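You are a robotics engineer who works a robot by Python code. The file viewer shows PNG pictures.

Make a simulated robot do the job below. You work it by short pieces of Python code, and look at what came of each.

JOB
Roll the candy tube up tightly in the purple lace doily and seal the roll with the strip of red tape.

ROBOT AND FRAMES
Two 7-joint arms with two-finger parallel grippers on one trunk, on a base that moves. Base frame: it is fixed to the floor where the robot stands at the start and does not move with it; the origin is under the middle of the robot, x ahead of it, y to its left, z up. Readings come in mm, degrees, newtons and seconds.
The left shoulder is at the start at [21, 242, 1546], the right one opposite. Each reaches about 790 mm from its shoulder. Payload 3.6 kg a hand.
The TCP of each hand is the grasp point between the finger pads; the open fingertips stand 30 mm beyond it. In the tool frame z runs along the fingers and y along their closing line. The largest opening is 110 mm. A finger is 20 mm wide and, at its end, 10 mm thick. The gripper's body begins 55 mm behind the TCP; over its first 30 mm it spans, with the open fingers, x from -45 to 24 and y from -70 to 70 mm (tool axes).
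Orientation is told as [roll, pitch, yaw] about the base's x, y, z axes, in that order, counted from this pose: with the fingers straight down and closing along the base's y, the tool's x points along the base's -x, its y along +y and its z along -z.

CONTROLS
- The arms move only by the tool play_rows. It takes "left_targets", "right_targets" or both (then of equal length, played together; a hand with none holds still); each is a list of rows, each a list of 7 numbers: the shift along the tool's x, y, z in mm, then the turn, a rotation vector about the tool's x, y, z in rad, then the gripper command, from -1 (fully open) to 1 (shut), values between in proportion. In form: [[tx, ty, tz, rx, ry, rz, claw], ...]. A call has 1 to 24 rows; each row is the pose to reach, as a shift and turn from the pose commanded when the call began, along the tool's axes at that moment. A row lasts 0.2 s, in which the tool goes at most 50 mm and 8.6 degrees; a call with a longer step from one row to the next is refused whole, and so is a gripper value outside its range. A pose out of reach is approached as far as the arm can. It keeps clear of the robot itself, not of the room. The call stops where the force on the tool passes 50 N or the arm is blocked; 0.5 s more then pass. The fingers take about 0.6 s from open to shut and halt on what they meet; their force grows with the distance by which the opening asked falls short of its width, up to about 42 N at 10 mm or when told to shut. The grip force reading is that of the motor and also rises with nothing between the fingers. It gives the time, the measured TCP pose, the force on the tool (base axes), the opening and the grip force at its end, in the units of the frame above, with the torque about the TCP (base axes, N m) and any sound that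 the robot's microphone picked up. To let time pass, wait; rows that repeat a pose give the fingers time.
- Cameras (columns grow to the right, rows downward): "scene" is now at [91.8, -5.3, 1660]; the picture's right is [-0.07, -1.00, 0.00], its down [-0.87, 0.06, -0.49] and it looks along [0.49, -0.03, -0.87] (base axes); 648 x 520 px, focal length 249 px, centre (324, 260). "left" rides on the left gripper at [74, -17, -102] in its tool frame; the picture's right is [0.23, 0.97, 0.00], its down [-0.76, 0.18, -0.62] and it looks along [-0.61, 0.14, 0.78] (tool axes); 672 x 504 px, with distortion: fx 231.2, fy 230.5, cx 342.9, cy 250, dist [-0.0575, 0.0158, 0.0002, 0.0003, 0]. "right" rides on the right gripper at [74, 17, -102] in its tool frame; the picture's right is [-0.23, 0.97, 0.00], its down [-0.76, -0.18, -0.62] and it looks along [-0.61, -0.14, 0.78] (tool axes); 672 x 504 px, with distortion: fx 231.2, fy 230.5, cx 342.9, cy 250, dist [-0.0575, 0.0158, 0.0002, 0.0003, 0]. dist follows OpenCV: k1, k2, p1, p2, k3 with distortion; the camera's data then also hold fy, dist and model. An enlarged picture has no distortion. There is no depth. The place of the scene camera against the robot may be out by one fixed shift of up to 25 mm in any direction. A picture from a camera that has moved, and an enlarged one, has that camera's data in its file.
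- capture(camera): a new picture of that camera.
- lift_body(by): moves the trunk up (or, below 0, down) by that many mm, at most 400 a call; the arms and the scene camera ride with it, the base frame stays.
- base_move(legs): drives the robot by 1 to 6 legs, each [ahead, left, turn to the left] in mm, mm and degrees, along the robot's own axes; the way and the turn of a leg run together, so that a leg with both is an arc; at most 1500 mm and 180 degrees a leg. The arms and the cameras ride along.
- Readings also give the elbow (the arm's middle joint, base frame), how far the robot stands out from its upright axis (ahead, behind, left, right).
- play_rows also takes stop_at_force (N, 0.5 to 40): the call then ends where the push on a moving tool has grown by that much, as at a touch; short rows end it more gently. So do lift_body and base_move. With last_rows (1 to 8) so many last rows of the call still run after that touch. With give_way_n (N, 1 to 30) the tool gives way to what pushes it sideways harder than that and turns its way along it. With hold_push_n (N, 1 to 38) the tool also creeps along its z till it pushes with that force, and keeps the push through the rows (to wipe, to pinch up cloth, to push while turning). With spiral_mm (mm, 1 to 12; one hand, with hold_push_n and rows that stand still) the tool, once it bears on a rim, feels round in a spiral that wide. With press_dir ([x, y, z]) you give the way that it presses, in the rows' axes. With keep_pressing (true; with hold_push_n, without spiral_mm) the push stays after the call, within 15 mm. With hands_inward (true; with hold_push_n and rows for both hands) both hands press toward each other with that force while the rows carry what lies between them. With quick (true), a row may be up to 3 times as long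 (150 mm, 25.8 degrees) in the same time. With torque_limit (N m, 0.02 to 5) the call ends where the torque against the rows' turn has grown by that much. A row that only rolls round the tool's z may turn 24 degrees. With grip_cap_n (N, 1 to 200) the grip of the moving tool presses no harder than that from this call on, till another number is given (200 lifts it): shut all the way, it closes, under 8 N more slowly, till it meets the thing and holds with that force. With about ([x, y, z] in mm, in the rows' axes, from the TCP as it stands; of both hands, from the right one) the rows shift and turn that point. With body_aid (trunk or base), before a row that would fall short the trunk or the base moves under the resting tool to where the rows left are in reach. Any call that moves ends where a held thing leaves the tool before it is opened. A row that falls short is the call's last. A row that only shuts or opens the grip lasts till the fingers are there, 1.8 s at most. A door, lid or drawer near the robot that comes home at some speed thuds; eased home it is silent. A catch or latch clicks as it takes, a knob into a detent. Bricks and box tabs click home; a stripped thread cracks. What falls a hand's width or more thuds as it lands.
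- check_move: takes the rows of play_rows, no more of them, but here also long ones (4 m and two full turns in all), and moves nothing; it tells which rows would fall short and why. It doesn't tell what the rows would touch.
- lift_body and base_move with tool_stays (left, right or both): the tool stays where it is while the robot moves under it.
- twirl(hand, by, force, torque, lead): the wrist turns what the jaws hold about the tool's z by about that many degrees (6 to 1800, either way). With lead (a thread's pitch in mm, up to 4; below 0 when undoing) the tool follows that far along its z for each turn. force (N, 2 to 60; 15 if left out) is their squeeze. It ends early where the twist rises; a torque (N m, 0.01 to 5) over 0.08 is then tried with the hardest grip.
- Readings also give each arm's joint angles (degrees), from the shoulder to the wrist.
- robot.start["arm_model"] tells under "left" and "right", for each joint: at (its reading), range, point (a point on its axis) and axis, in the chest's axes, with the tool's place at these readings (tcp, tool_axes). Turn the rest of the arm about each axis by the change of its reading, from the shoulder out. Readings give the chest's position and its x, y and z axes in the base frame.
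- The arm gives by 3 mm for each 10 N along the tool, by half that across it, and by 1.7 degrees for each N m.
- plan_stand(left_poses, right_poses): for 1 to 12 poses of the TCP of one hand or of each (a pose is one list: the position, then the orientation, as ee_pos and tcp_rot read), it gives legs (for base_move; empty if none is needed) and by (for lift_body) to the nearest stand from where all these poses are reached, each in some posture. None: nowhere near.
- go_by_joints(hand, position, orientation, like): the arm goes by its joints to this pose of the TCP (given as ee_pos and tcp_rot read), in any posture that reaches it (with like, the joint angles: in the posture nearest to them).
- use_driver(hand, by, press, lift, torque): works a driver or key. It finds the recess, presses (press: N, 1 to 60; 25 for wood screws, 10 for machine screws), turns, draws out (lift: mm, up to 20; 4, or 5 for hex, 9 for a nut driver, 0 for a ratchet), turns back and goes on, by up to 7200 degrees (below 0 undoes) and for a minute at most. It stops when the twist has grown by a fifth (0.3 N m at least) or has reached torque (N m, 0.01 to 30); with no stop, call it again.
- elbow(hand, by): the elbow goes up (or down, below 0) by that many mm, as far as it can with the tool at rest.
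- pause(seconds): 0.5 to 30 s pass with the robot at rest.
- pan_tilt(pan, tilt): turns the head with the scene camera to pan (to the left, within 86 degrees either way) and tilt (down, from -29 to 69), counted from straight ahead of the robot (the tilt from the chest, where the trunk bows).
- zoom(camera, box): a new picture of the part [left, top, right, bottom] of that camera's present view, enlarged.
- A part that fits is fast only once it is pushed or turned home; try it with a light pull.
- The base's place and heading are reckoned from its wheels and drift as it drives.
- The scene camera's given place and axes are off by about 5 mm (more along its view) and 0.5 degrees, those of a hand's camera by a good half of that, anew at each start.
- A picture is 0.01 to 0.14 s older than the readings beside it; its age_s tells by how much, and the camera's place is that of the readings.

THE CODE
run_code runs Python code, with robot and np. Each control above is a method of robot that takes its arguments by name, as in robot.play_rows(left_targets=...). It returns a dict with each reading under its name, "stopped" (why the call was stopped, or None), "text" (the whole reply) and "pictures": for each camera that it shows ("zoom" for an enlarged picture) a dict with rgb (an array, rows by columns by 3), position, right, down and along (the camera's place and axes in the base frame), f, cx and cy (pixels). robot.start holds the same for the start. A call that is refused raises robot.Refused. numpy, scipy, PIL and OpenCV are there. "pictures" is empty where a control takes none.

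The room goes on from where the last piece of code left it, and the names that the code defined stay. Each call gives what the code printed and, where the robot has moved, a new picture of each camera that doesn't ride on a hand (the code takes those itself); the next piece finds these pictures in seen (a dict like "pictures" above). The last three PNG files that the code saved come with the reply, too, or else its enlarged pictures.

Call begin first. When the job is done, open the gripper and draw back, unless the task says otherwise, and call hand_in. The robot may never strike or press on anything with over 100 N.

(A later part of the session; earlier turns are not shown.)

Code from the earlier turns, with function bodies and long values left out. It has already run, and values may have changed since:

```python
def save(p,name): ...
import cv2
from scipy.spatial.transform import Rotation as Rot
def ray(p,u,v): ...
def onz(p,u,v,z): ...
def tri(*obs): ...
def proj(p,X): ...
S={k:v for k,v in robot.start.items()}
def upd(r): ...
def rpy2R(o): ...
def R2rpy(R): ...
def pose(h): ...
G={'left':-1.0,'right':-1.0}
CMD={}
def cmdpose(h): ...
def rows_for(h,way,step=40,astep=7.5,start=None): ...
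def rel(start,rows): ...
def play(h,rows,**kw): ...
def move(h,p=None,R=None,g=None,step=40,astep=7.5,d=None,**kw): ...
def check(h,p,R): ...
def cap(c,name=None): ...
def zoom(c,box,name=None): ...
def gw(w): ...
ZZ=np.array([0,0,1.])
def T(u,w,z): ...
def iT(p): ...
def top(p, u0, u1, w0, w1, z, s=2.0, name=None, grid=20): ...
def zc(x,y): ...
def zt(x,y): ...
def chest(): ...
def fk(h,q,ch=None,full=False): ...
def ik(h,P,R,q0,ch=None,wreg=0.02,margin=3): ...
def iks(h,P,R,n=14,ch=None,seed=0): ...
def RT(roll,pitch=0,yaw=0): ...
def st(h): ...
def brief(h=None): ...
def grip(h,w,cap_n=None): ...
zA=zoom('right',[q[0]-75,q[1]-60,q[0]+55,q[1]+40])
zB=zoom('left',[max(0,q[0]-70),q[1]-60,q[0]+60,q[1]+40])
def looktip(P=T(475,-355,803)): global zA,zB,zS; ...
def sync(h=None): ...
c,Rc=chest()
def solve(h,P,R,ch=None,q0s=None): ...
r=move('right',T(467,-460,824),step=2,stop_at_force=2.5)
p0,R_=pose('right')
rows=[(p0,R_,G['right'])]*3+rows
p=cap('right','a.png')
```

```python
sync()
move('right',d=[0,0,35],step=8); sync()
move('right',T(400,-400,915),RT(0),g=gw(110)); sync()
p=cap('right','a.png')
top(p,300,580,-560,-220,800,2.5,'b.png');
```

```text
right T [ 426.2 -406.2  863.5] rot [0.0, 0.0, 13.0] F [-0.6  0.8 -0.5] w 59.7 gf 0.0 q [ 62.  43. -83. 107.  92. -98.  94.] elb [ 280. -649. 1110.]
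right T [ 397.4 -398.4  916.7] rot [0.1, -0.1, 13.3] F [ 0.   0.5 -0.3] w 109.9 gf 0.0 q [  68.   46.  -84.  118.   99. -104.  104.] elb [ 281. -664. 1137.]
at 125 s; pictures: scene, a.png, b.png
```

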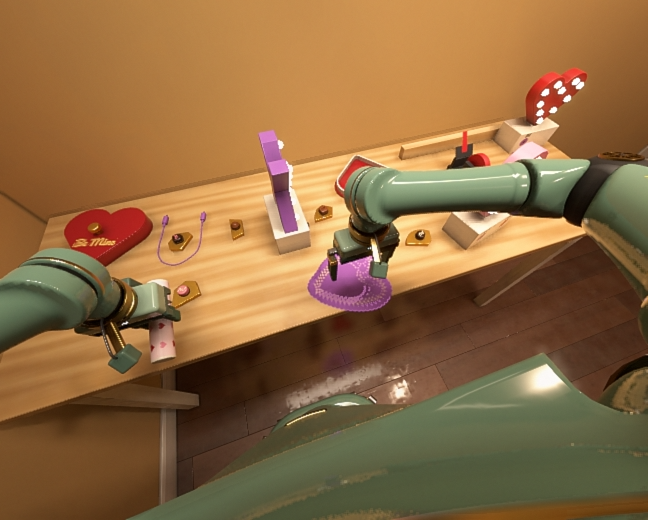

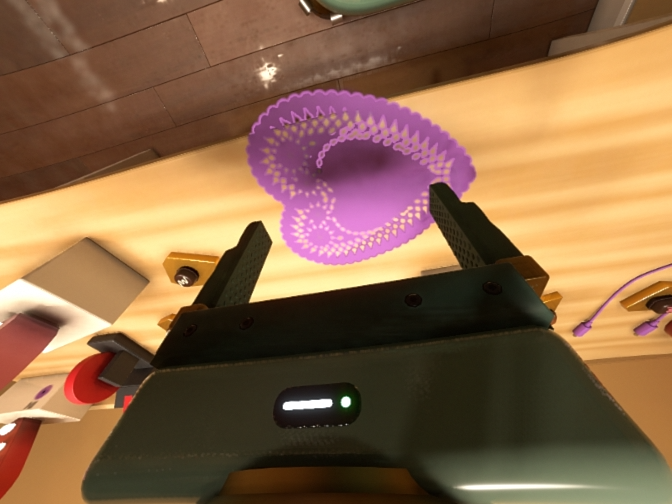

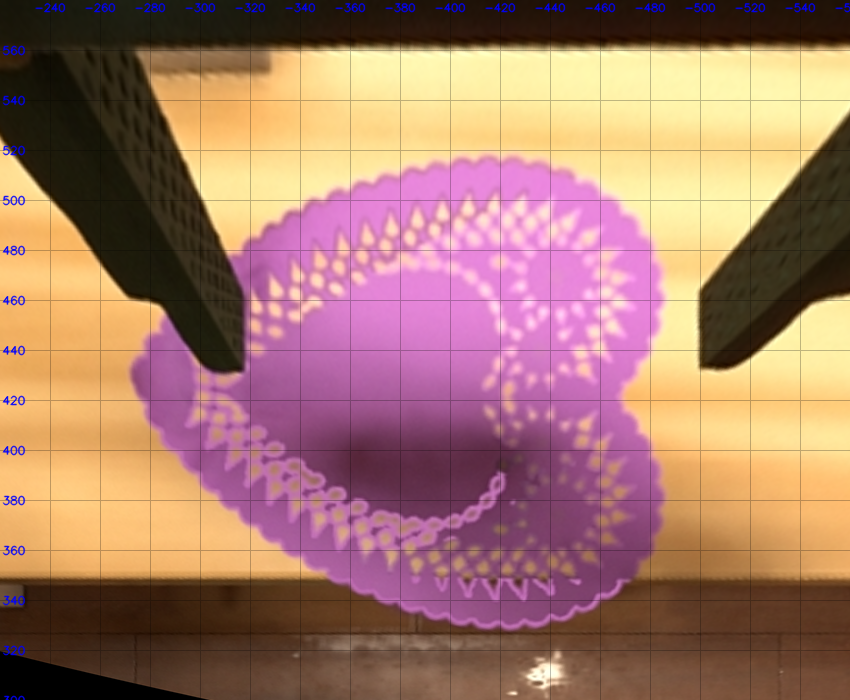

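```python
move('right',T(380,-570,915),RT(20,-10)); sync()
move('left',T(424,-150,890),RT(0)); sync()
for roll in(0,-8):
    print(solve('left',T(424,-373,835),RT(roll)))
    check('left',T(424,-373,835),RT(roll))
```

```text
right T [ 378.6 -570.1  913.2] rot [20.1, -9.5, 9.7] F [-0.  -0.5  0. ] w 109.9 gf 0.0 q [ 50.  84. -72. 118. 100. -56.  46.] elb [ 115. -764. 1211.]
left T [ 424.9 -148.6  889.9] rot [-0.2, 0.0, 12.6] F [-1.   0.  -1.6] w 38.9 gf 10.4 q [  63.   24.  -81.  101.   96. -111.  111.] elb [ 328.  124. 1088.]
(array([ 63.40797992, -20.        , -89.52051433,  49.15019977,
        87.23994494, -93.89388841, 100.50746122]), np.float64(4.404534532127896))
every row is in reach
(array([  45.42457779,  -20.        ,  -58.87766385,   55.56321789,
         60.92843719, -103.85015505,   91.9626798 ]), np.float64(0.027498494077317106))
every row is in reach
at 128 s; pictures: scene
```

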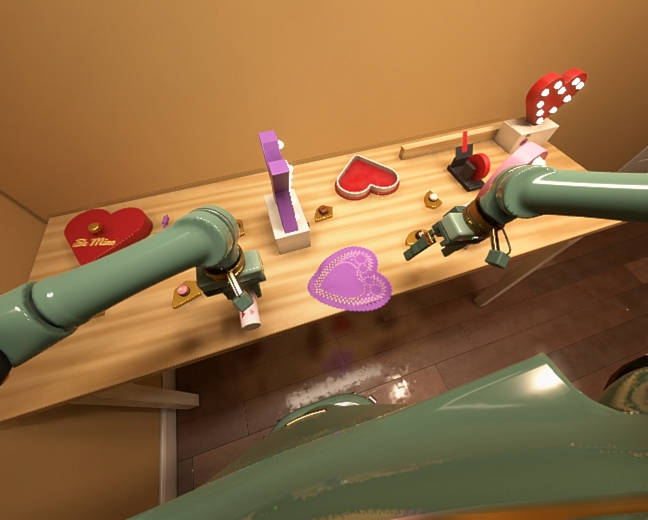

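```python
R=RT(-6)
move('left',T(424,-373,850)-R[:,2]*15.5,R,step=30); sync()
p=cap('left','a.png')
top(p,300,580,-560,-220,800,2.5,'b.png');
```

```text
left T [ 424.7 -374.   865.4] rot [-5.7, 0.1, 13.1] F [-0.6  0.9 -1. ] w 38.9 gf 10.4 q [ 61. -16. -81.  58.  84. -99. 103.] elb [ 317.  -88. 1084.]
at 130 s; pictures: scene, a.png, b.png
```

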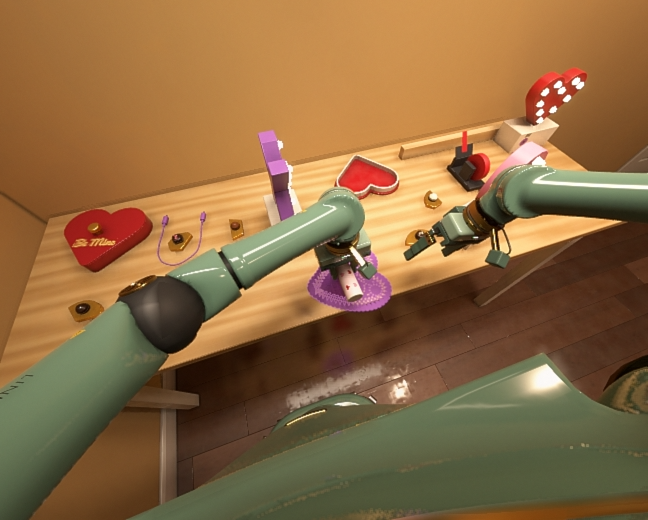

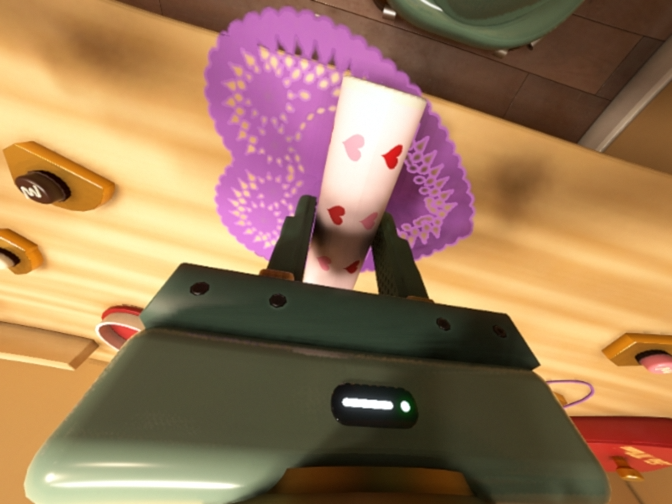

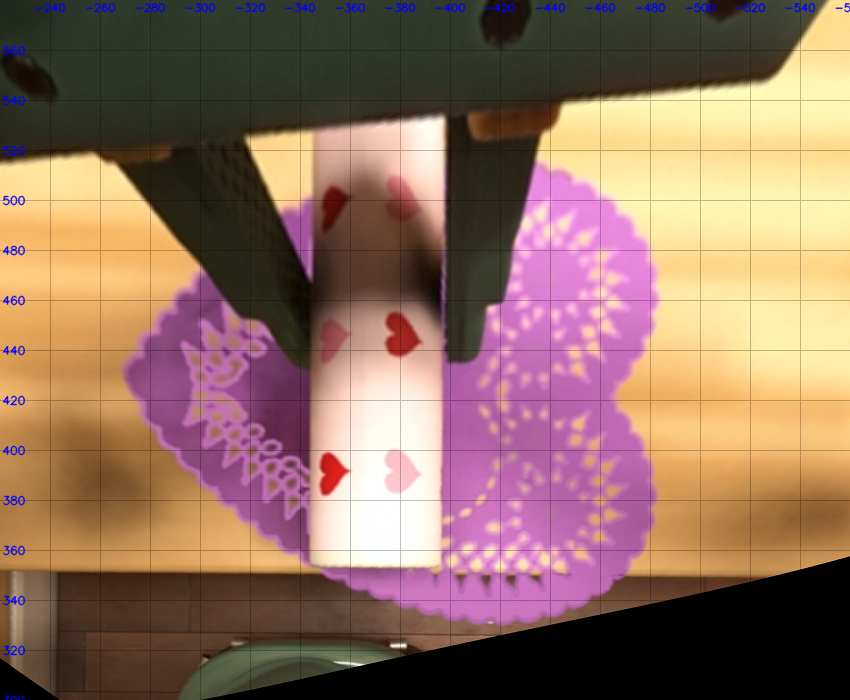

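```python
R=RT(-4)
move('left',T(423.5,-372,828)-R[:,2]*15.5,R,step=10); sync()
move('left',T(423.5,-372,816)-R[:,2]*15.5,R,step=1.5,stop_at_force=2.5); sync()
p=cap('left','a.png')
grip('left',50,200)
upd(robot.pause(seconds=1.5))
p=cap('left','b.png')
top(p,300,580,-560,-220,819.5,2.5,'c.png');
```

```text
left T [ 424.3 -371.   844.7] rot [-4.4, 0.2, 13.1] F [-0.3 -0.  -1.8] w 38.9 gf 10.9 q [ 60. -17. -82.  54.  82. -97. 100.] elb [ 309.  -98. 1078.]
STOP stopped in row 8 (left hand): the force on the tool changed by as much as was asked; the commanded pose now lies on the row's line, as far along as the tool got
left T [ 422.4 -370.   835.3] rot [-3.9, 0.0, 13.0] F [-0.5 -0.3 -0.7] w 38.9 gf 9.7 q [ 59. -17. -82.  53.  81. -96. 100.] elb [ 307.  -98. 1075.]
left T [ 422.1 -370.2  835.6] rot [-3.9, 0.1, 13.0] F [ 0.5 -0.2  0.1] w 49.8 gf 0.0 q [ 59. -18. -82.  53.  81. -96. 100.] elb [ 307.  -98. 1075.]
at 135 s; pictures: scene, a.png, b.png, c.png
```

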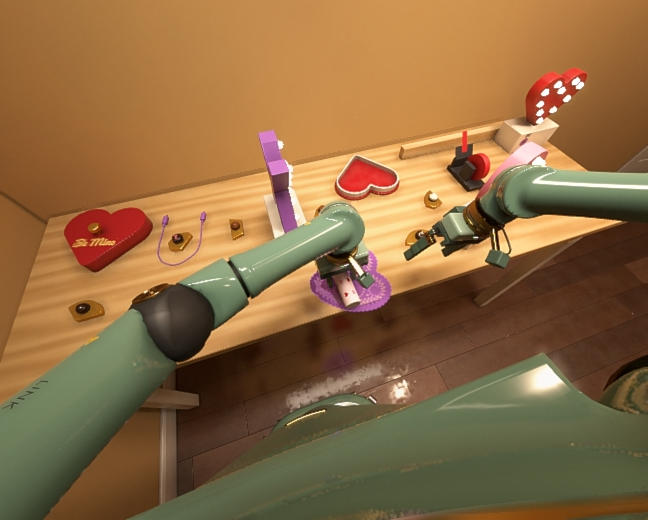

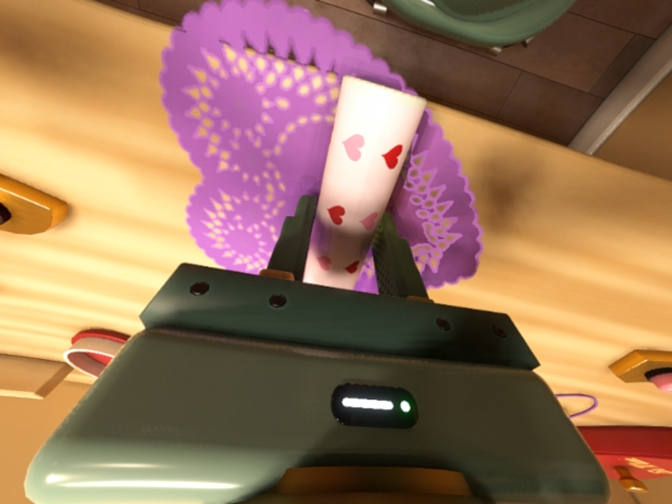

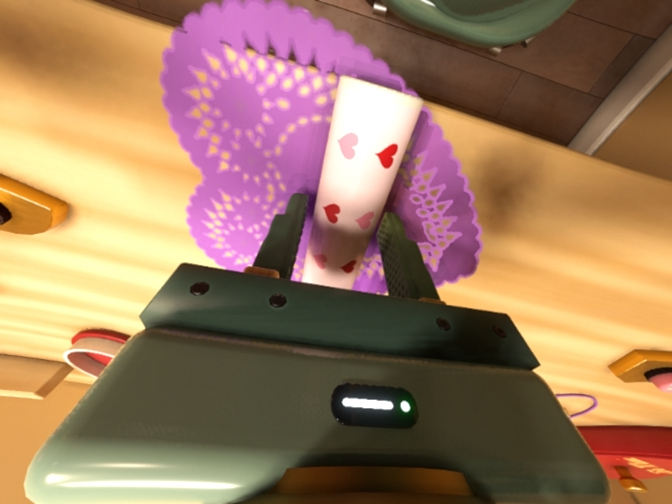

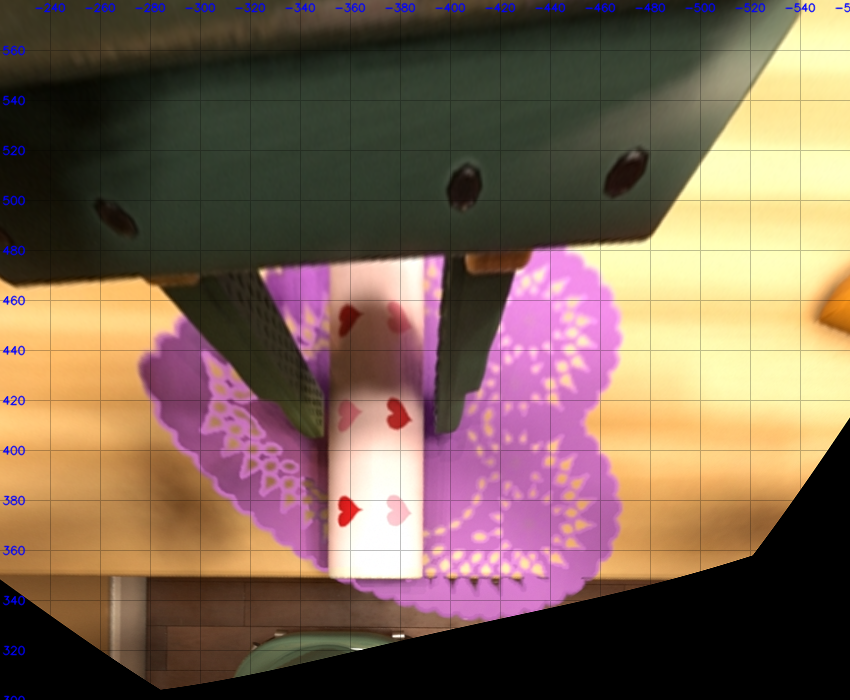

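```python
move('left',d=[0,0,50],step=12); sync()
move('left',T(400,-230,885),RT(-15,-15)); sync()
grip('left',0)
check('left',T(335,-275,835),RT(-25,-50))
```

```text
left T [ 423.5 -372.5  886.4] rot [-3.9, 0.1, 13.0] F [-0.5  0.  -0.7] w 49.8 gf 0.0 q [  63.  -16.  -80.   61.   87. -105.  107.] elb [ 321.  -86. 1092.]
left T [ 396.7 -228.3  885.5] rot [-15.7, -14.7, 16.9] F [ 0.1  0.1 -0.4] w 49.8 gf 0.0 q [ 54.  20. -82. 111.  66. -96. 118.] elb [ 305.  107. 1048.]
left T [ 396.8 -228.5  885.1] rot [-15.6, -14.7, 16.9] F [ 0.4 -0.5  0. ] w 0.1 gf 32.5 q [ 54.  20. -82. 111.  66. -96. 118.] elb [ 305.  106. 1048.]
every row is in reach
at 140 s; pictures: scene
```

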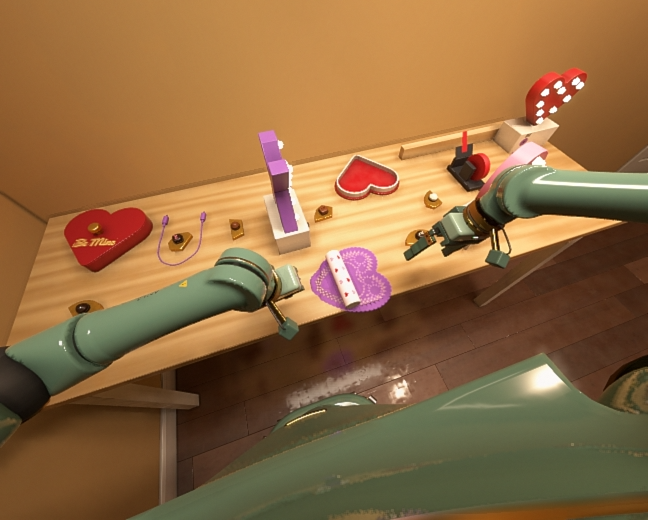

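```python
move('left',T(320,-290,850),RT(-20,-50)); sync()
p=cap('left','a.png'); print(iT(p['position']))
def view(c,P,half=60,name='b.png',asp=0.75):
    p=cap(c);q=proj(p,P)[0]
    d=(np.array(P)-p['position'])@p['along'];h=half*p['f']/d
    H,Wd=p['rgb'].shape[:2]
    x0=np.clip(q[0]-h,0,max(0,Wd-2*h));y0=np.clip(q[1]-h*asp,0,max(0,H-2*h*asp))
    return zoom(c,[x0,y0,min(Wd,x0+2*h),min(H,y0+2*h*asp)],name)
view('left',T(370,-390,820),110);
```

```text
off by 35.8
time_s: 140.9
left_ee_pos: [398.4, -184.7, 862.6]
left_tcp_rot: [-22.9, -36.1, 27.4]
left_force: [-0.3, -0.4, -0.2]
left_wrist_torque: [-0.01, 0.01, 0.02]
left_grip_width: 0.1
left_grip_force: 32.6
left_joint angles: [42.4, 12.3, -93.6, 113.0, 28.7, -105.6, 138.4]
left_elbow: [237.0, 121.5, 993.2]
left hand out of reach, approached as far as the arm can: row 4 (row 4: the arm would meet the robot's body; short by 15.0 mm and 5.0 degrees)
right_ee_pos: [496.5, -470.1, 914.5]
right_tcp_rot: [20.1, -9.5, 9.6]
right_force: [0.8, -0.2, 0.1]
right_wrist_torque: [-0.02, 0.0, -0.01]
right_grip_width: 
left T [ 346.6 -269.6  862.6] rot [-22.9, -36.1, 27.4] F [-0.4 -0.3 -0.2] w 0.1 gf 32.6 q [  42.   12.  -94.  113.   29. -106.  138.] elb [258.  65. 993.]
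[ 225.39585254 -274.64209374  899.3       ]
at 141 s; pictures: scene, a.png, b.png
```

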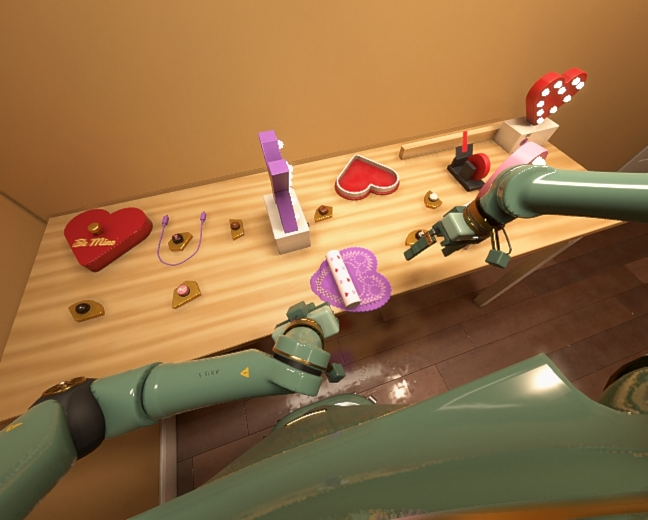

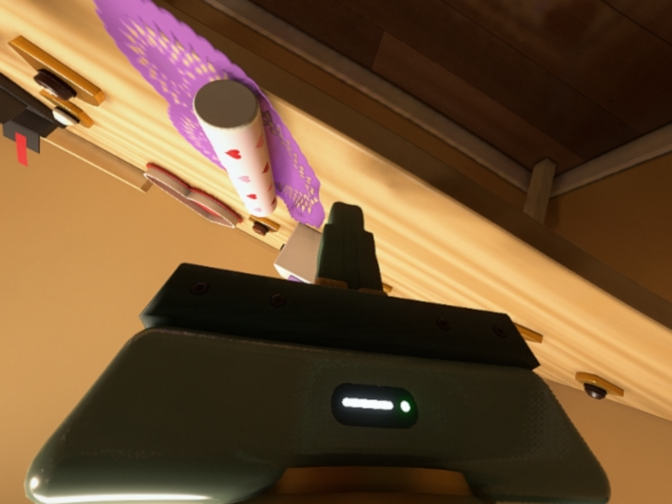

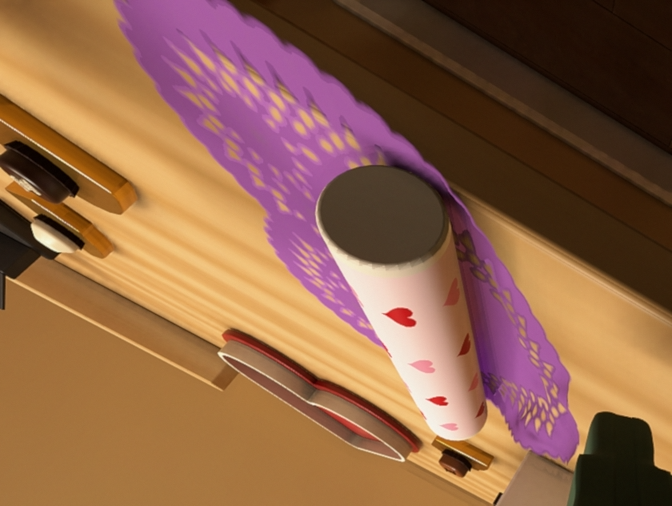

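```python
r=upd(robot.base_move(legs=[[-70,0,0]])); sync(); print(r['stopped'],iT(S['chest position']))
def upright(p,P,half,size=(720,540)):
    o=np.array(p['position']);a=np.array(P)-o;d=np.linalg.norm(a);a/=d
    r_=np.cross(a,ZZ);r_/=np.linalg.norm(r_);dn=np.cross(a,r_)
    f=size[0]/2*d/half
    xx,yy=np.meshgrid(np.arange(size[0])-size[0]/2,np.arange(size[1])-size[1]/2)
    D=a+xx[...,None]/f*r_+yy[...,None]/f*dn
    q=proj(p,o+100*D.reshape(-1,3)).reshape(size[1],size[0],2).astype(np.float32)
    im=cv2.remap(np.ascontiguousarray(p['rgb']),q[...,0],q[...,1],cv2.INTER_CUBIC)
    return dict(rgb=im,position=o,right=r_,down=dn,along=a,f=f,cx=size[0]/2,cy=size[1]/2)
def uview(c,P,half=80,name='b.png',gain=1.0):
    p=cap(c);q=proj(p,P)[0]
    d=np.linalg.norm(np.array(P)-p['position']);cz=(np.array(P)-p['position'])@p['along']/d
    h=1.2*half*p['f']/d/cz**1.5
    H,Wd=p['rgb'].shape[:2]
    if h<200:
        box=[max(0,q[0]-h),max(0,q[1]-h),min(Wd,q[0]+h),min(H,q[1]+h)]
        try: p=zoom(c,box)
        except robot.Refused as e: print(e)
    v=upright(p,P,half)
    if gain!=1: v['rgb']=(255*(v['rgb']/255.)**(1/gain)).astype(np.uint8)
    if name: save(v,name)
    return v
move('left',T(325,-300,845),RT(-20,-50)); sync()
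v=uview('left',T(360,-390,820),120,'a.png')
p=cap('left');top(p,300,580,-560,-220,800,2.5,'b.png');
```

```text
None [ -14.13388502 -215.03181926 1245.        ]
left T [ 321.1 -299.6  844.9] rot [-29.6, -46.3, 35.2] F [-0.5 -0.8  0.4] w 0.1 gf 33.0 q [ 44.   6. -97.  98.  14. -99. 142.] elb [197.  27. 996.]
at 143 s; pictures: scene, a.png, b.png
```

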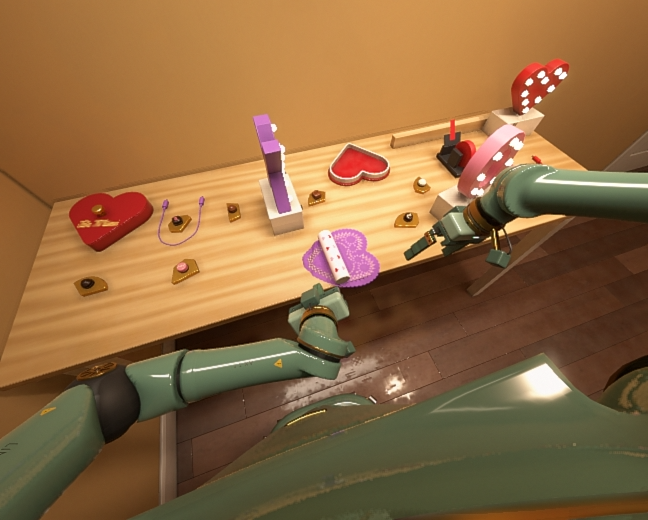

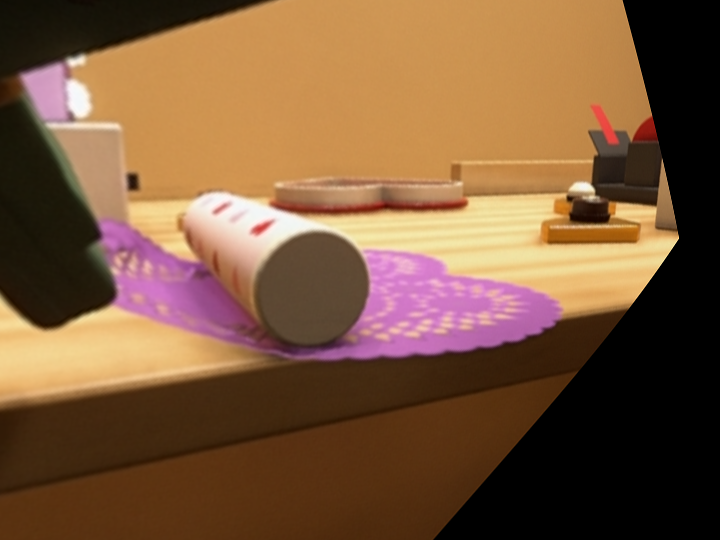

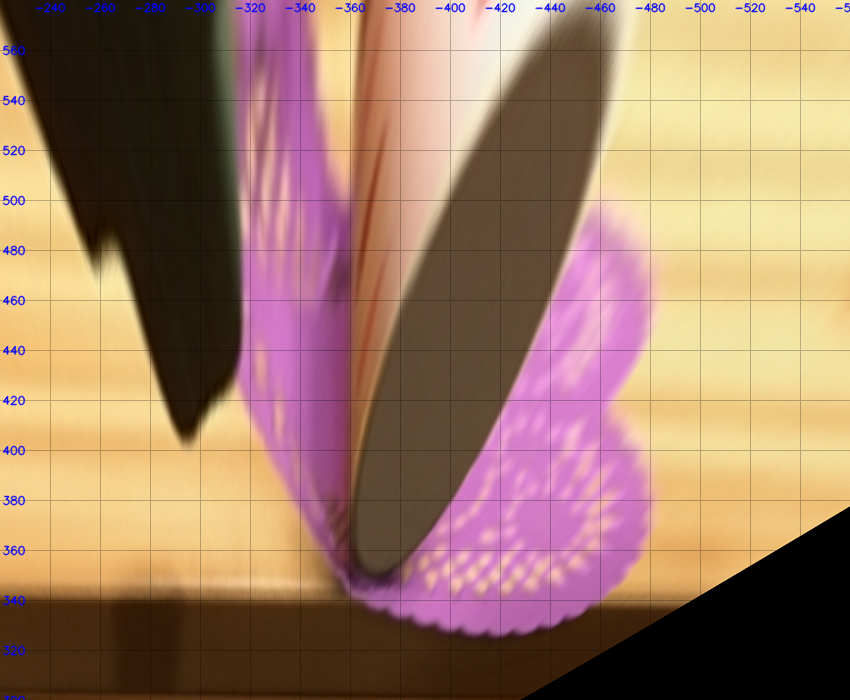

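```python
def tcp_from_tip(tip,R): return np.array(tip)-30*R[:,2]
def mtip(h,u,w,z,R=None,**kw):
    if R is None: R=cmdpose(h)[1]
    r=move(h,tcp_from_tip(T(u,w,z),R),R,**kw); sync(h)
    p,R_=pose(h); print('   tip',iT(p+30*R_[:,2]).round(1)); return r
grip('right',0)
Rs=RT(15,-60)
print(solve('right',tcp_from_tip(T(310,-435,775),Rs),Rs))
check('right',tcp_from_tip(T(300,-470,830),Rs),Rs)
check('right',tcp_from_tip(T(310,-435,775),Rs),Rs)
```

```text
right T [ 310.3 -569.6  914.9] rot [20.1, -9.4, 9.6] F [-0.5  0.1  0.4] w 0.1 gf 31.6 q [ 50.  84. -72. 118. 101. -57.  46.] elb [  45. -764. 1210.]
(array([-29.51091557,   9.70469444,  -5.86412287, 113.08416083,
         7.61688146, -18.33884159,  23.56053466]), np.float64(0.03306709016034426))
every row is in reach
every row is in reach
at 144 s; pictures: scene
```

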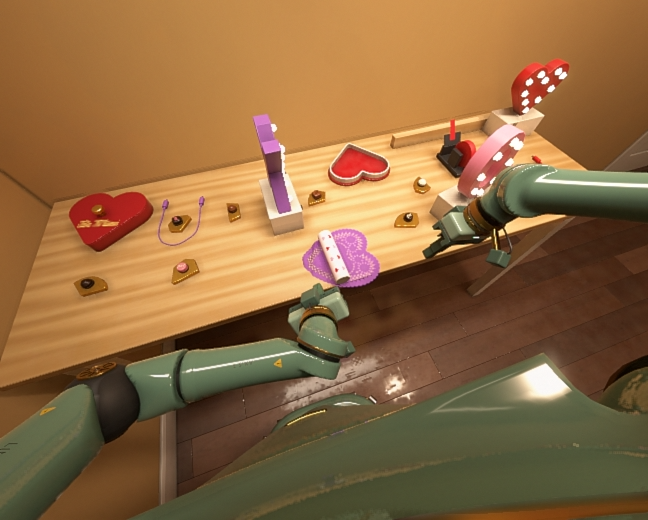

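```python
move('left',T(310,-265,845),RT(-15,-50,-8)); sync()
mtip('right',300,-480,850,Rs)
mtip('right',305,-440,776,Rs,step=20)
v=uview('left',T(340,-420,810),110,'a.png')
p=cap('right','b.png')
```

```text
left T [ 309.6 -264.6  846.8] rot [-13.6, -50.2, 18.4] F [ 0.9 -0.1  0.4] w 0.1 gf 32.0 q [  45.   10.  -99.  105.   19. -106.  135.] elb [ 199.   55. 1001.]
right T [ 273.  -483.3  862.5] rot [28.4, -57.0, -11.5] F [ 0.  -0.4 -0.3] w 0.1 gf 31.7 q [ 14.  69. -77. 129. -30. -66. 141.] elb [  26. -740. 1111.]
   tip [ 299.  -479.5  848.1]
right T [ 280.1 -443.5  792.4] rot [28.4, -57.0, -11.5] F [-0.1  0.7 -0.5] w 0.1 gf 31.7 q [ 14.  55. -79. 114. -35. -66. 142.] elb [  37. -694. 1045.]
   tip [ 306.2 -439.7  778. ]
at 148 s; pictures: scene, a.png, b.png
```

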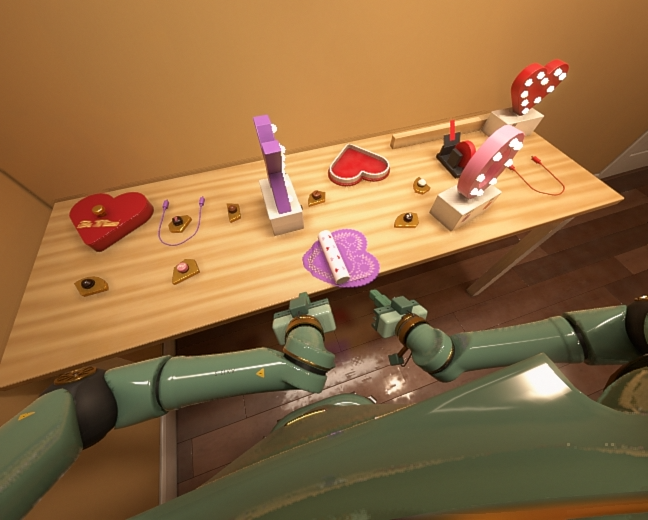

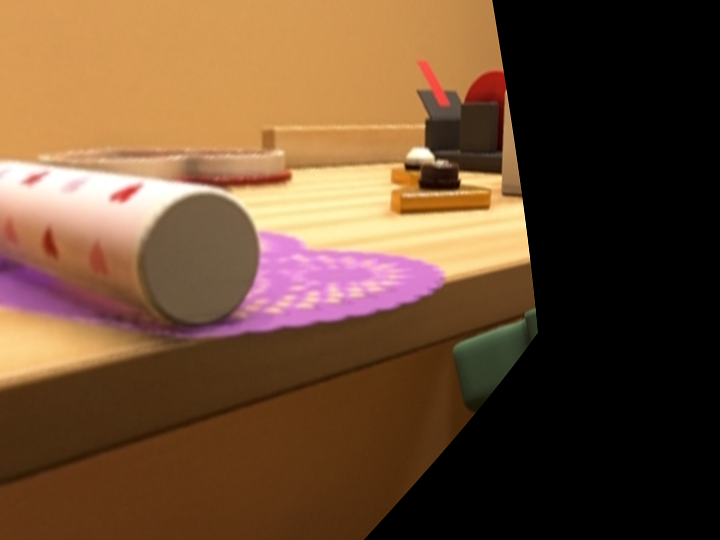

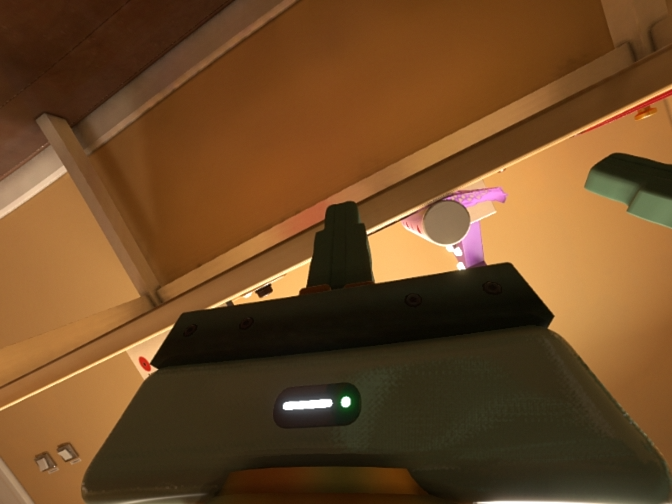

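```python
mtip('right',338,-432,778,Rs,step=4,stop_at_force=2)
v=uview('left',T(340,-420,810),90,'a.png')
mtip('right',338,-432,800,Rs,step=4,stop_at_force=2)
v=uview('left',T(340,-420,810),90,'b.png')
v=uview('right',T(350,-420,810),90,'c.png')
```

```text
right T [ 311.1 -435.7  791.5] rot [28.3, -56.4, -10.8] F [-0.6  0.  -0.2] w 0.1 gf 31.6 q [ 19.  53. -79. 111. -31. -63. 139.] elb [  55. -690. 1038.]
   tip [ 336.9 -431.6  776.9]
right T [ 311.9 -437.1  815.5] rot [27.7, -56.6, -10.6] F [-0.2 -0.4 -0.2] w 0.1 gf 31.6 q [ 19.  55. -78. 116. -26. -65. 135.] elb [  55. -698. 1049.]
   tip [ 337.8 -433.2  800.9]
at 152 s; pictures: scene, a.png, b.png, c.png
```

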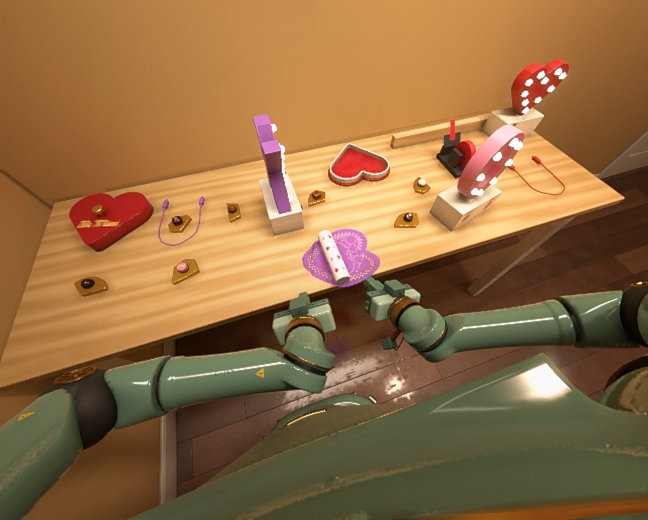

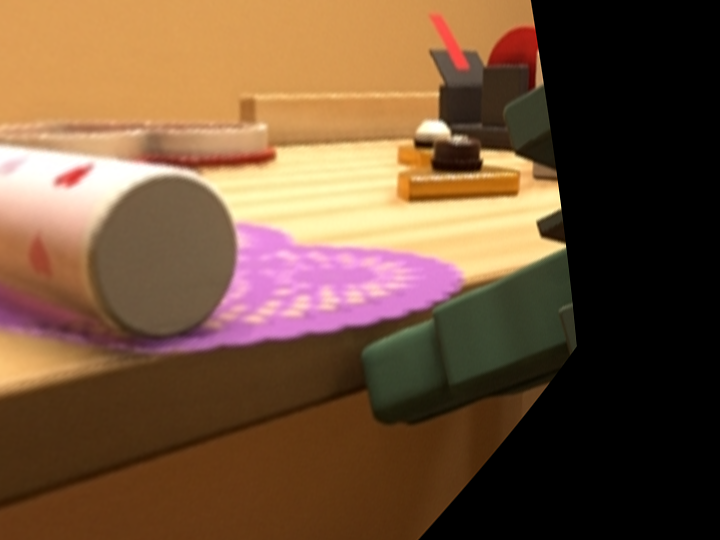

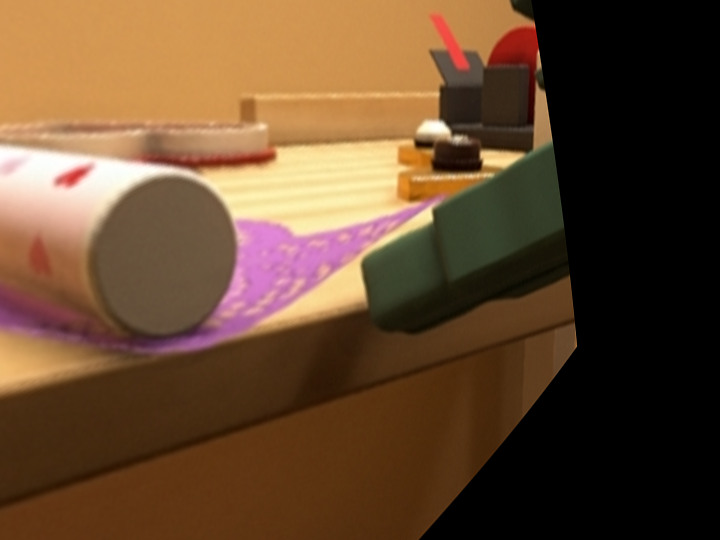

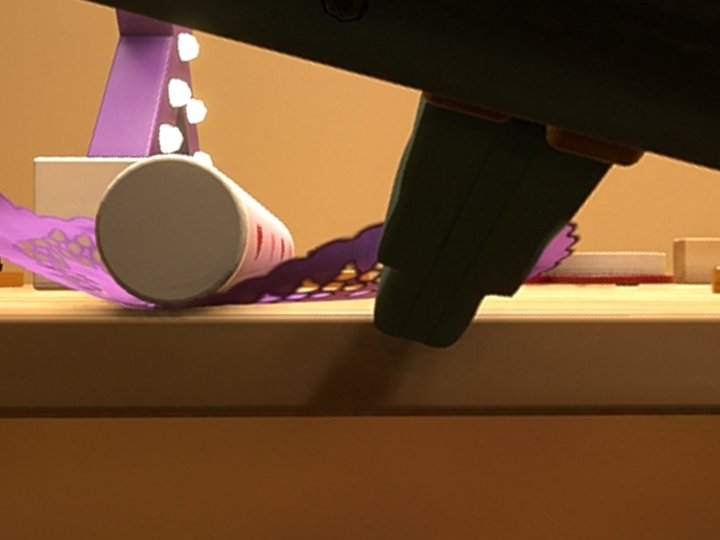

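```python
mtip('right',341,-431,815,Rs,step=4,stop_at_force=2)
mtip('right',358,-429,816,RT(22,-56),step=4,astep=2,stop_at_force=2)
v=uview('left',T(350,-410,820),90,'a.png')
v=uview('right',T(360,-410,820),90,'b.png')
v=uview('scene',T(420,-400,810),130,'c.png')
```

```text
right T [ 315.7 -433.9  830.2] rot [28.4, -56.9, -11.7] F [-0.2 -0.5 -0.6] w 0.1 gf 31.4 q [ 20.  56. -77. 119. -24. -66. 134.] elb [  55. -698. 1052.]
   tip [ 341.7 -430.2  815.8]
right T [ 333.6 -435.5  829.6] rot [35.5, -50.1, -15.8] F [-0.4  0.7 -0.6] w 0.1 gf 31.8 q [ 24.  58. -77. 118. -21. -56. 135.] elb [  66. -704. 1064.]
   tip [ 358.4 -429.3  813.9]
at 155 s; pictures: scene, a.png, b.png, c.png
```

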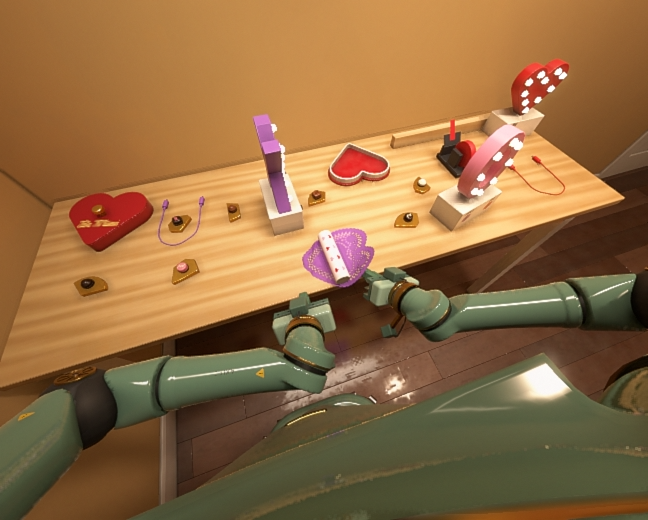

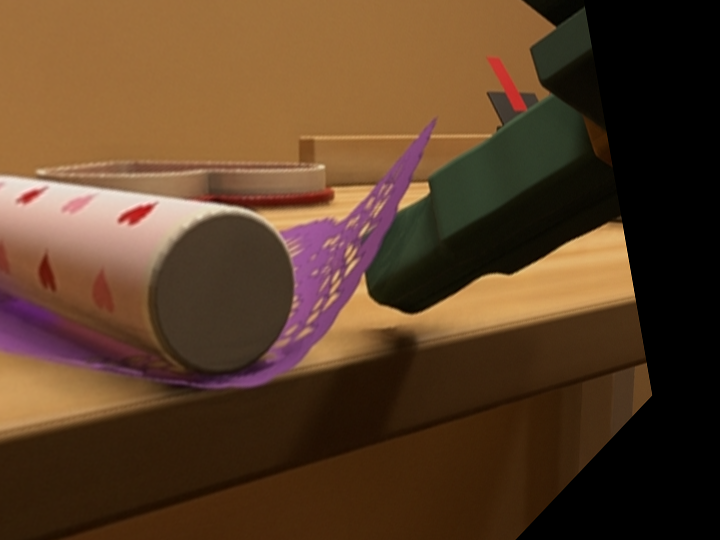

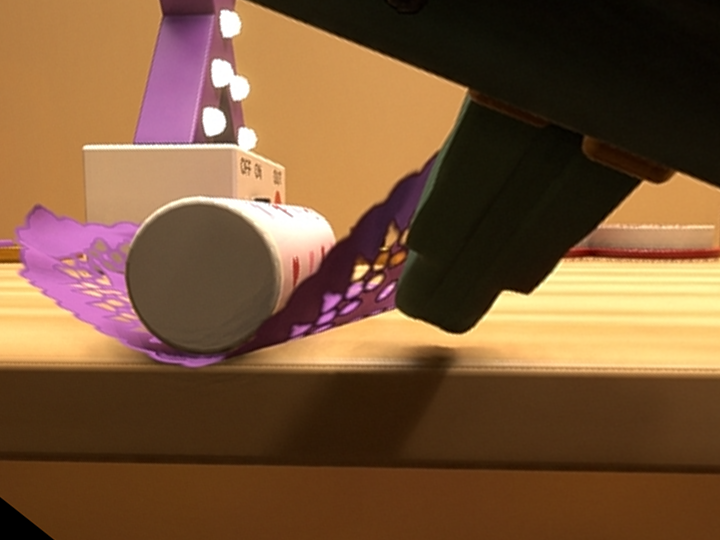

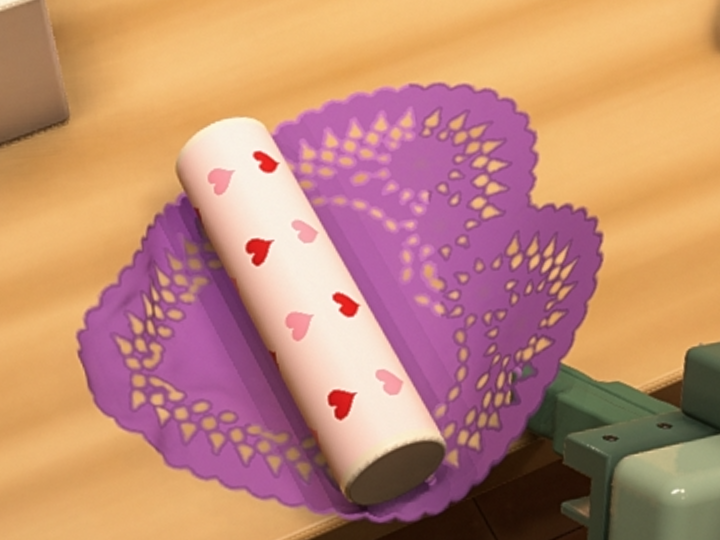

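```python
mtip('right',390,-429,815,RT(36,-35),step=5,astep=4)
mtip('right',422,-429,815,RT(45,-8),step=5,astep=4)
v=uview('left',T(380,-400,820),90,'a.png')
v=uview('right',T(400,-400,820),90,'b.png')
v=uview('scene',T(420,-400,810),130,'c.png')
```

```text
right T [ 372.7 -443.3  836. ] rot [41.5, -28.2, -9.3] F [ 0.9 -0.8 -0.6] w 0.1 gf 31.7 q [ 49.  63. -91. 110.  10. -21. 114.] elb [ 114. -723. 1121.]
   tip [ 390.1 -428.9  816.2]
right T [ 417.4 -451.8  836.3] rot [45.6, -5.4, 7.3] F [ 0.4 -0.6 -0.2] w 0.1 gf 31.3 q [  94.   41. -148.   81.   10.   36.  120.] elb [ 247. -649. 1209.]
   tip [ 421.5 -430.6  815.4]
at 160 s; pictures: scene, a.png, b.png, c.png
```

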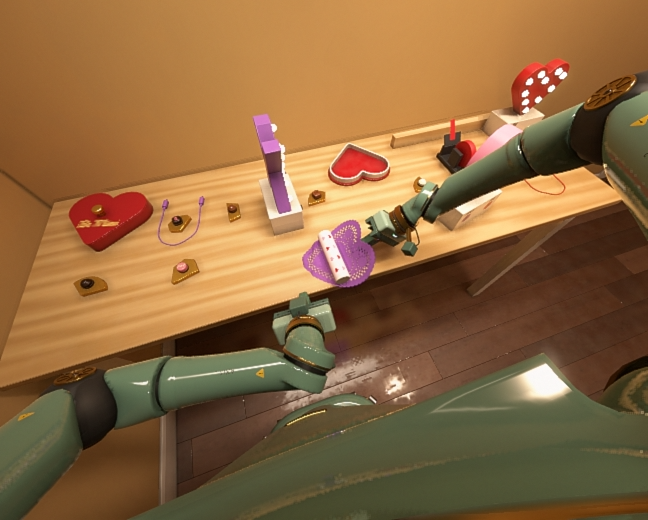

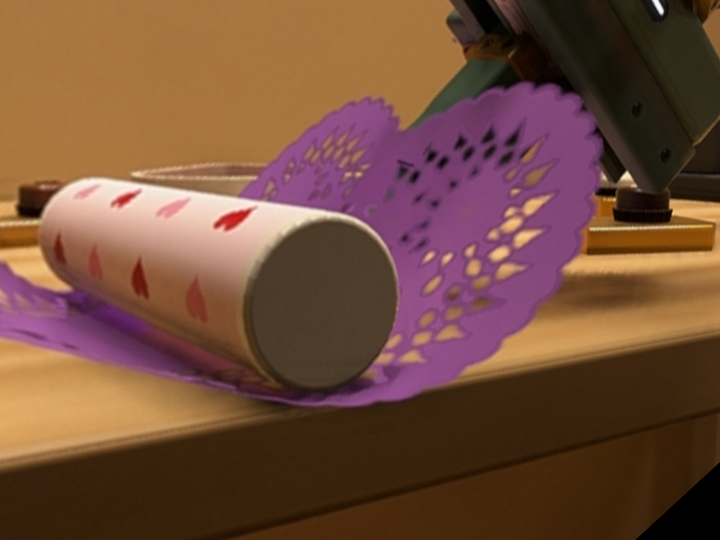

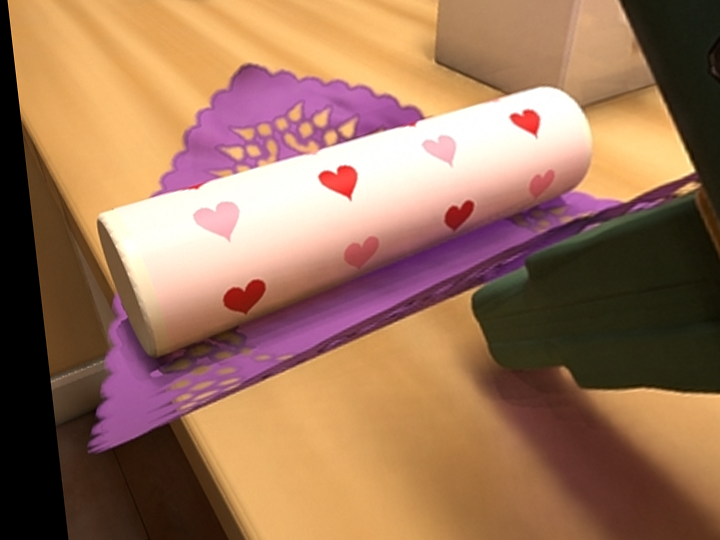

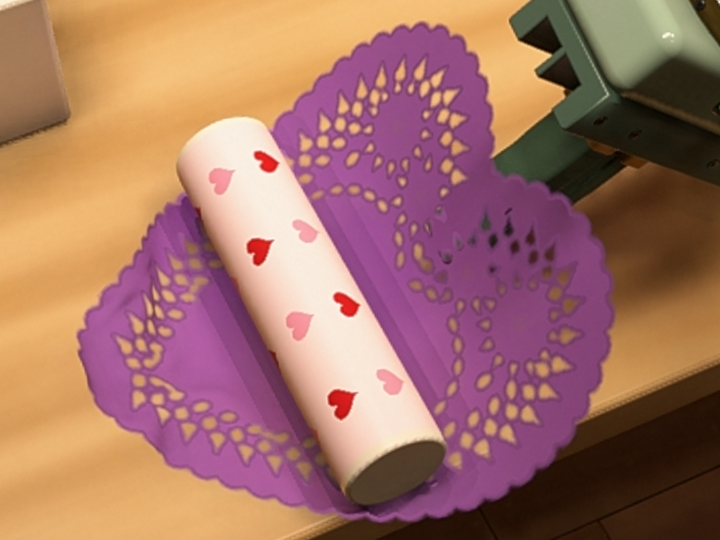

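```python
def selfmotion(h,q,P,R,sgn,n=60,ds=5):
    q=np.array(q,float);out=[];prev=None
    def err(q):
        p,r=fk(h,q);return np.r_[p-P,200*Rot.from_matrix(R.T@r).as_rotvec()]
    for k in range(n):
        for it in range(4):
            e=err(q);J=np.stack([(err(q+np.eye(7)[i]*.01)-e)/.01 for i in range(7)],1)
            q=q-np.linalg.pinv(J)@e
        nv=np.linalg.svd(J)[2][-1]
        if prev is None: nv=nv*np.sign(nv[2])*sgn
        elif nv@prev<0: nv=-nv
        prev=nv;out.append(q.copy());q=q+ds*nv
    return out
P,R=fk('right',S['right_joint angles'])
for q in selfmotion('right',S['right_joint angles'],P,R,1,n=64,ds=6)[::3]:
    print(q.round(),iT(fk('right',q,full=True)[2][3]).round())
```

```text
[  94.   41. -148.   81.   10.   36.  120.] [ 247. -649. 1211.]
[  91.   44. -140.   81.   -2.   34.  129.] [ 235. -661. 1199.]
[  87.   47. -132.   81.  -15.   34.  138.] [ 223. -671. 1187.]
[  82.   50. -124.   81.  -27.   35.  146.] [ 211. -679. 1174.]
[  76.   52. -114.   81.  -39.   38.  154.] [ 199. -685. 1160.]
[  70.   53. -104.   81.  -51.   41.  159.] [ 187. -689. 1144.]
[ 63.  54. -93.  81. -61.  44. 164.] [ 174. -691. 1128.]
[ 55.  53. -81.  81. -71.  49. 167.] [ 162. -690. 1110.]
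[ 47.  52. -69.  81. -81.  54. 169.] [ 150. -686. 1091.]
[ 40.  50. -57.  81. -90.  61. 169.] [ 138. -679. 1071.]
[  34.   47.  -46.   81. -100.   67.  169.] [ 127. -668. 1050.]
[  29.   42.  -35.   81. -109.   75.  167.] [ 117. -653. 1029.]
[  25.   37.  -25.   81. -119.   83.  164.] [ 110. -633. 1008.]
[  22.   31.  -16.   81. -130.   92.  159.] [ 105. -610.  990.]
[  21.   25.   -7.   81. -140.  100.  154.] [ 103. -584.  976.]
[  20.   19.    0.   81. -151.  108.  147.] [ 104. -557.  965.]
[  21.   13.    8.   81. -162.  116.  140.] [ 108. -530.  958.]
[  22.    7.   14.   81. -174.  124.  132.] [ 114. -504.  955.]
[  23.    2.   21.   81. -185.  131.  124.] [ 123. -479.  955.]
[  26.   -2.   28.   81. -197.  137.  115.] [ 133. -457.  958.]
[  28.   -7.   34.   81. -209.  142.  106.] [ 144. -435.  965.]
[  31.  -11.   41.   81. -220.  147.   97.] [ 157. -416.  974.]
at 160 s; pictures: none, as the robot has not moved
```

```python
mtip('right',390,-429,816,RT(36,-35),step=5,astep=4)
mtip('right',372,-430,816,RT(26,-46),step=5,astep=3)
```

```text
right T [ 372.7 -442.5  835.7] rot [41.4, -27.6, -9.2] F [-0.8  0.3  0.1] w 0.1 gf 31.8 q [ 56.  63. -99. 110.   4. -21. 123.] elb [ 126. -721. 1132.]
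   tip [ 389.9 -428.1  815.8]
right T [ 350.9 -438.7  833.1] rot [34.8, -40.6, -11.1] F [-0.3  0.3  0.1] w 0.1 gf 31.3 q [ 42.  62. -90. 117.  -8. -45. 132.] elb [ 105. -720. 1104.]
   tip [ 372.5 -429.6  814.4]
at 164 s; pictures: scene
```

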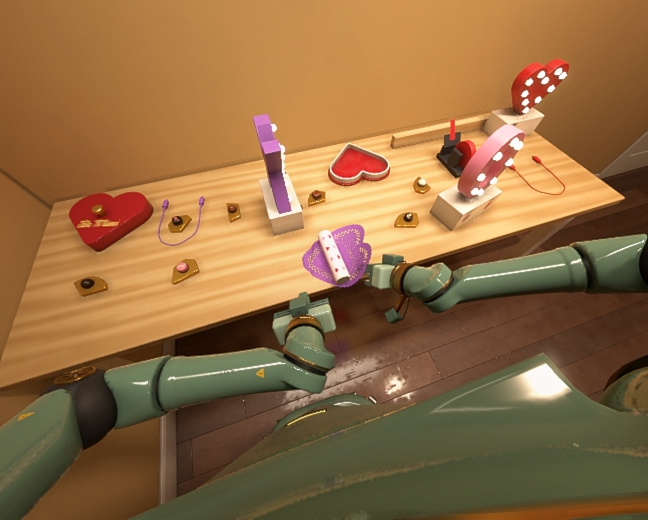

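```python
P,R=fk('right',S['right_joint angles'])
for q in selfmotion('right',S['right_joint angles'],P,R,1,n=40,ds=6)[::4]:
    print(q.round(),iT(fk('right',q,full=True)[2][3]).round())
r=upd(robot.elbow(hand='right',by=-130)); sync(); print(r['stopped']); st('right')
```

```text
[ 42.  62. -90. 117.  -8. -45. 132.] [ 103. -717. 1103.]
[ 29.  61. -74. 117.  -4. -43. 121.] [  77. -714. 1084.]
[ 16.  58. -59. 117.   1. -41. 108.] [  50. -707. 1063.]
[  6.  53. -45. 117.   8. -40.  94.] [  22. -694. 1041.]
[ -2.  47. -33. 117.  16. -40.  79.] [  -6. -672. 1018.]
[ -8.  39. -22. 117.  25. -43.  62.] [ -33. -641.  994.]
[-12.  28. -13. 117.  34. -47.  46.] [ -57. -598.  971.]
[-14.  16.  -4. 117.  42. -53.  30.] [ -72. -541.  952.]
[-14.   3.   6. 117.  48. -62.  16.] [ -75. -473.  941.]
[-11. -11.  16. 117.  51. -72.   4.] [ -60. -402.  941.]
None
right T [ 350.6 -439.7  832. ] rot [35.0, -40.5, -11.1] F [-0.3 -0.2 -0.3] w 0.1 gf 32.0 q [-11.  32. -16. 117.  32. -45.  50.] elb [ -50. -613.  976.]
at 166 s; pictures: scene
```

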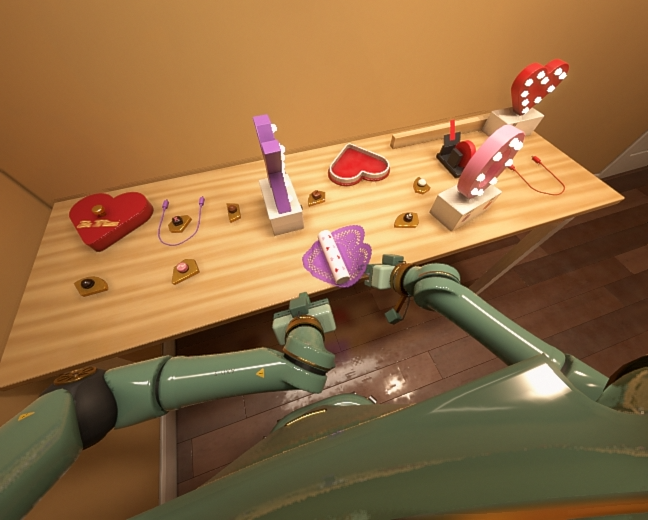

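```python
mtip('right',390,-429,816,RT(33,-30),step=5,astep=4)
if S['right_joint angles'][5]<-45:
    mtip('right',421,-429,816,RT(42,0),step=5,astep=4)
v=uview('left',T(380,-400,820),90,'a.png')
v=uview('right',T(400,-400,820),90,'b.png')
v=uview('scene',T(420,-400,810),130,'c.png')
```

```text
right T [ 375.6 -444.2  840.9] rot [37.1, -24.6, -4.8] F [ 0.7  0.3 -0.5] w 0.1 gf 31.9 q [  4.  43. -23. 110.  65. -54.  49.] elb [  22. -661. 1008.]
   tip [ 390.6 -430.   819.1]
right T [ 421.1 -446.   837.3] rot [42.0, 0.1, 13.1] F [ 1.1  0.7 -0.2] w 0.1 gf 31.9 q [ 34.  38. -37.  76. 114. -88.  34.] elb [ 144. -638. 1033.]
   tip [ 421. -426.  815.]
at 170 s; pictures: scene, a.png, b.png, c.png
```

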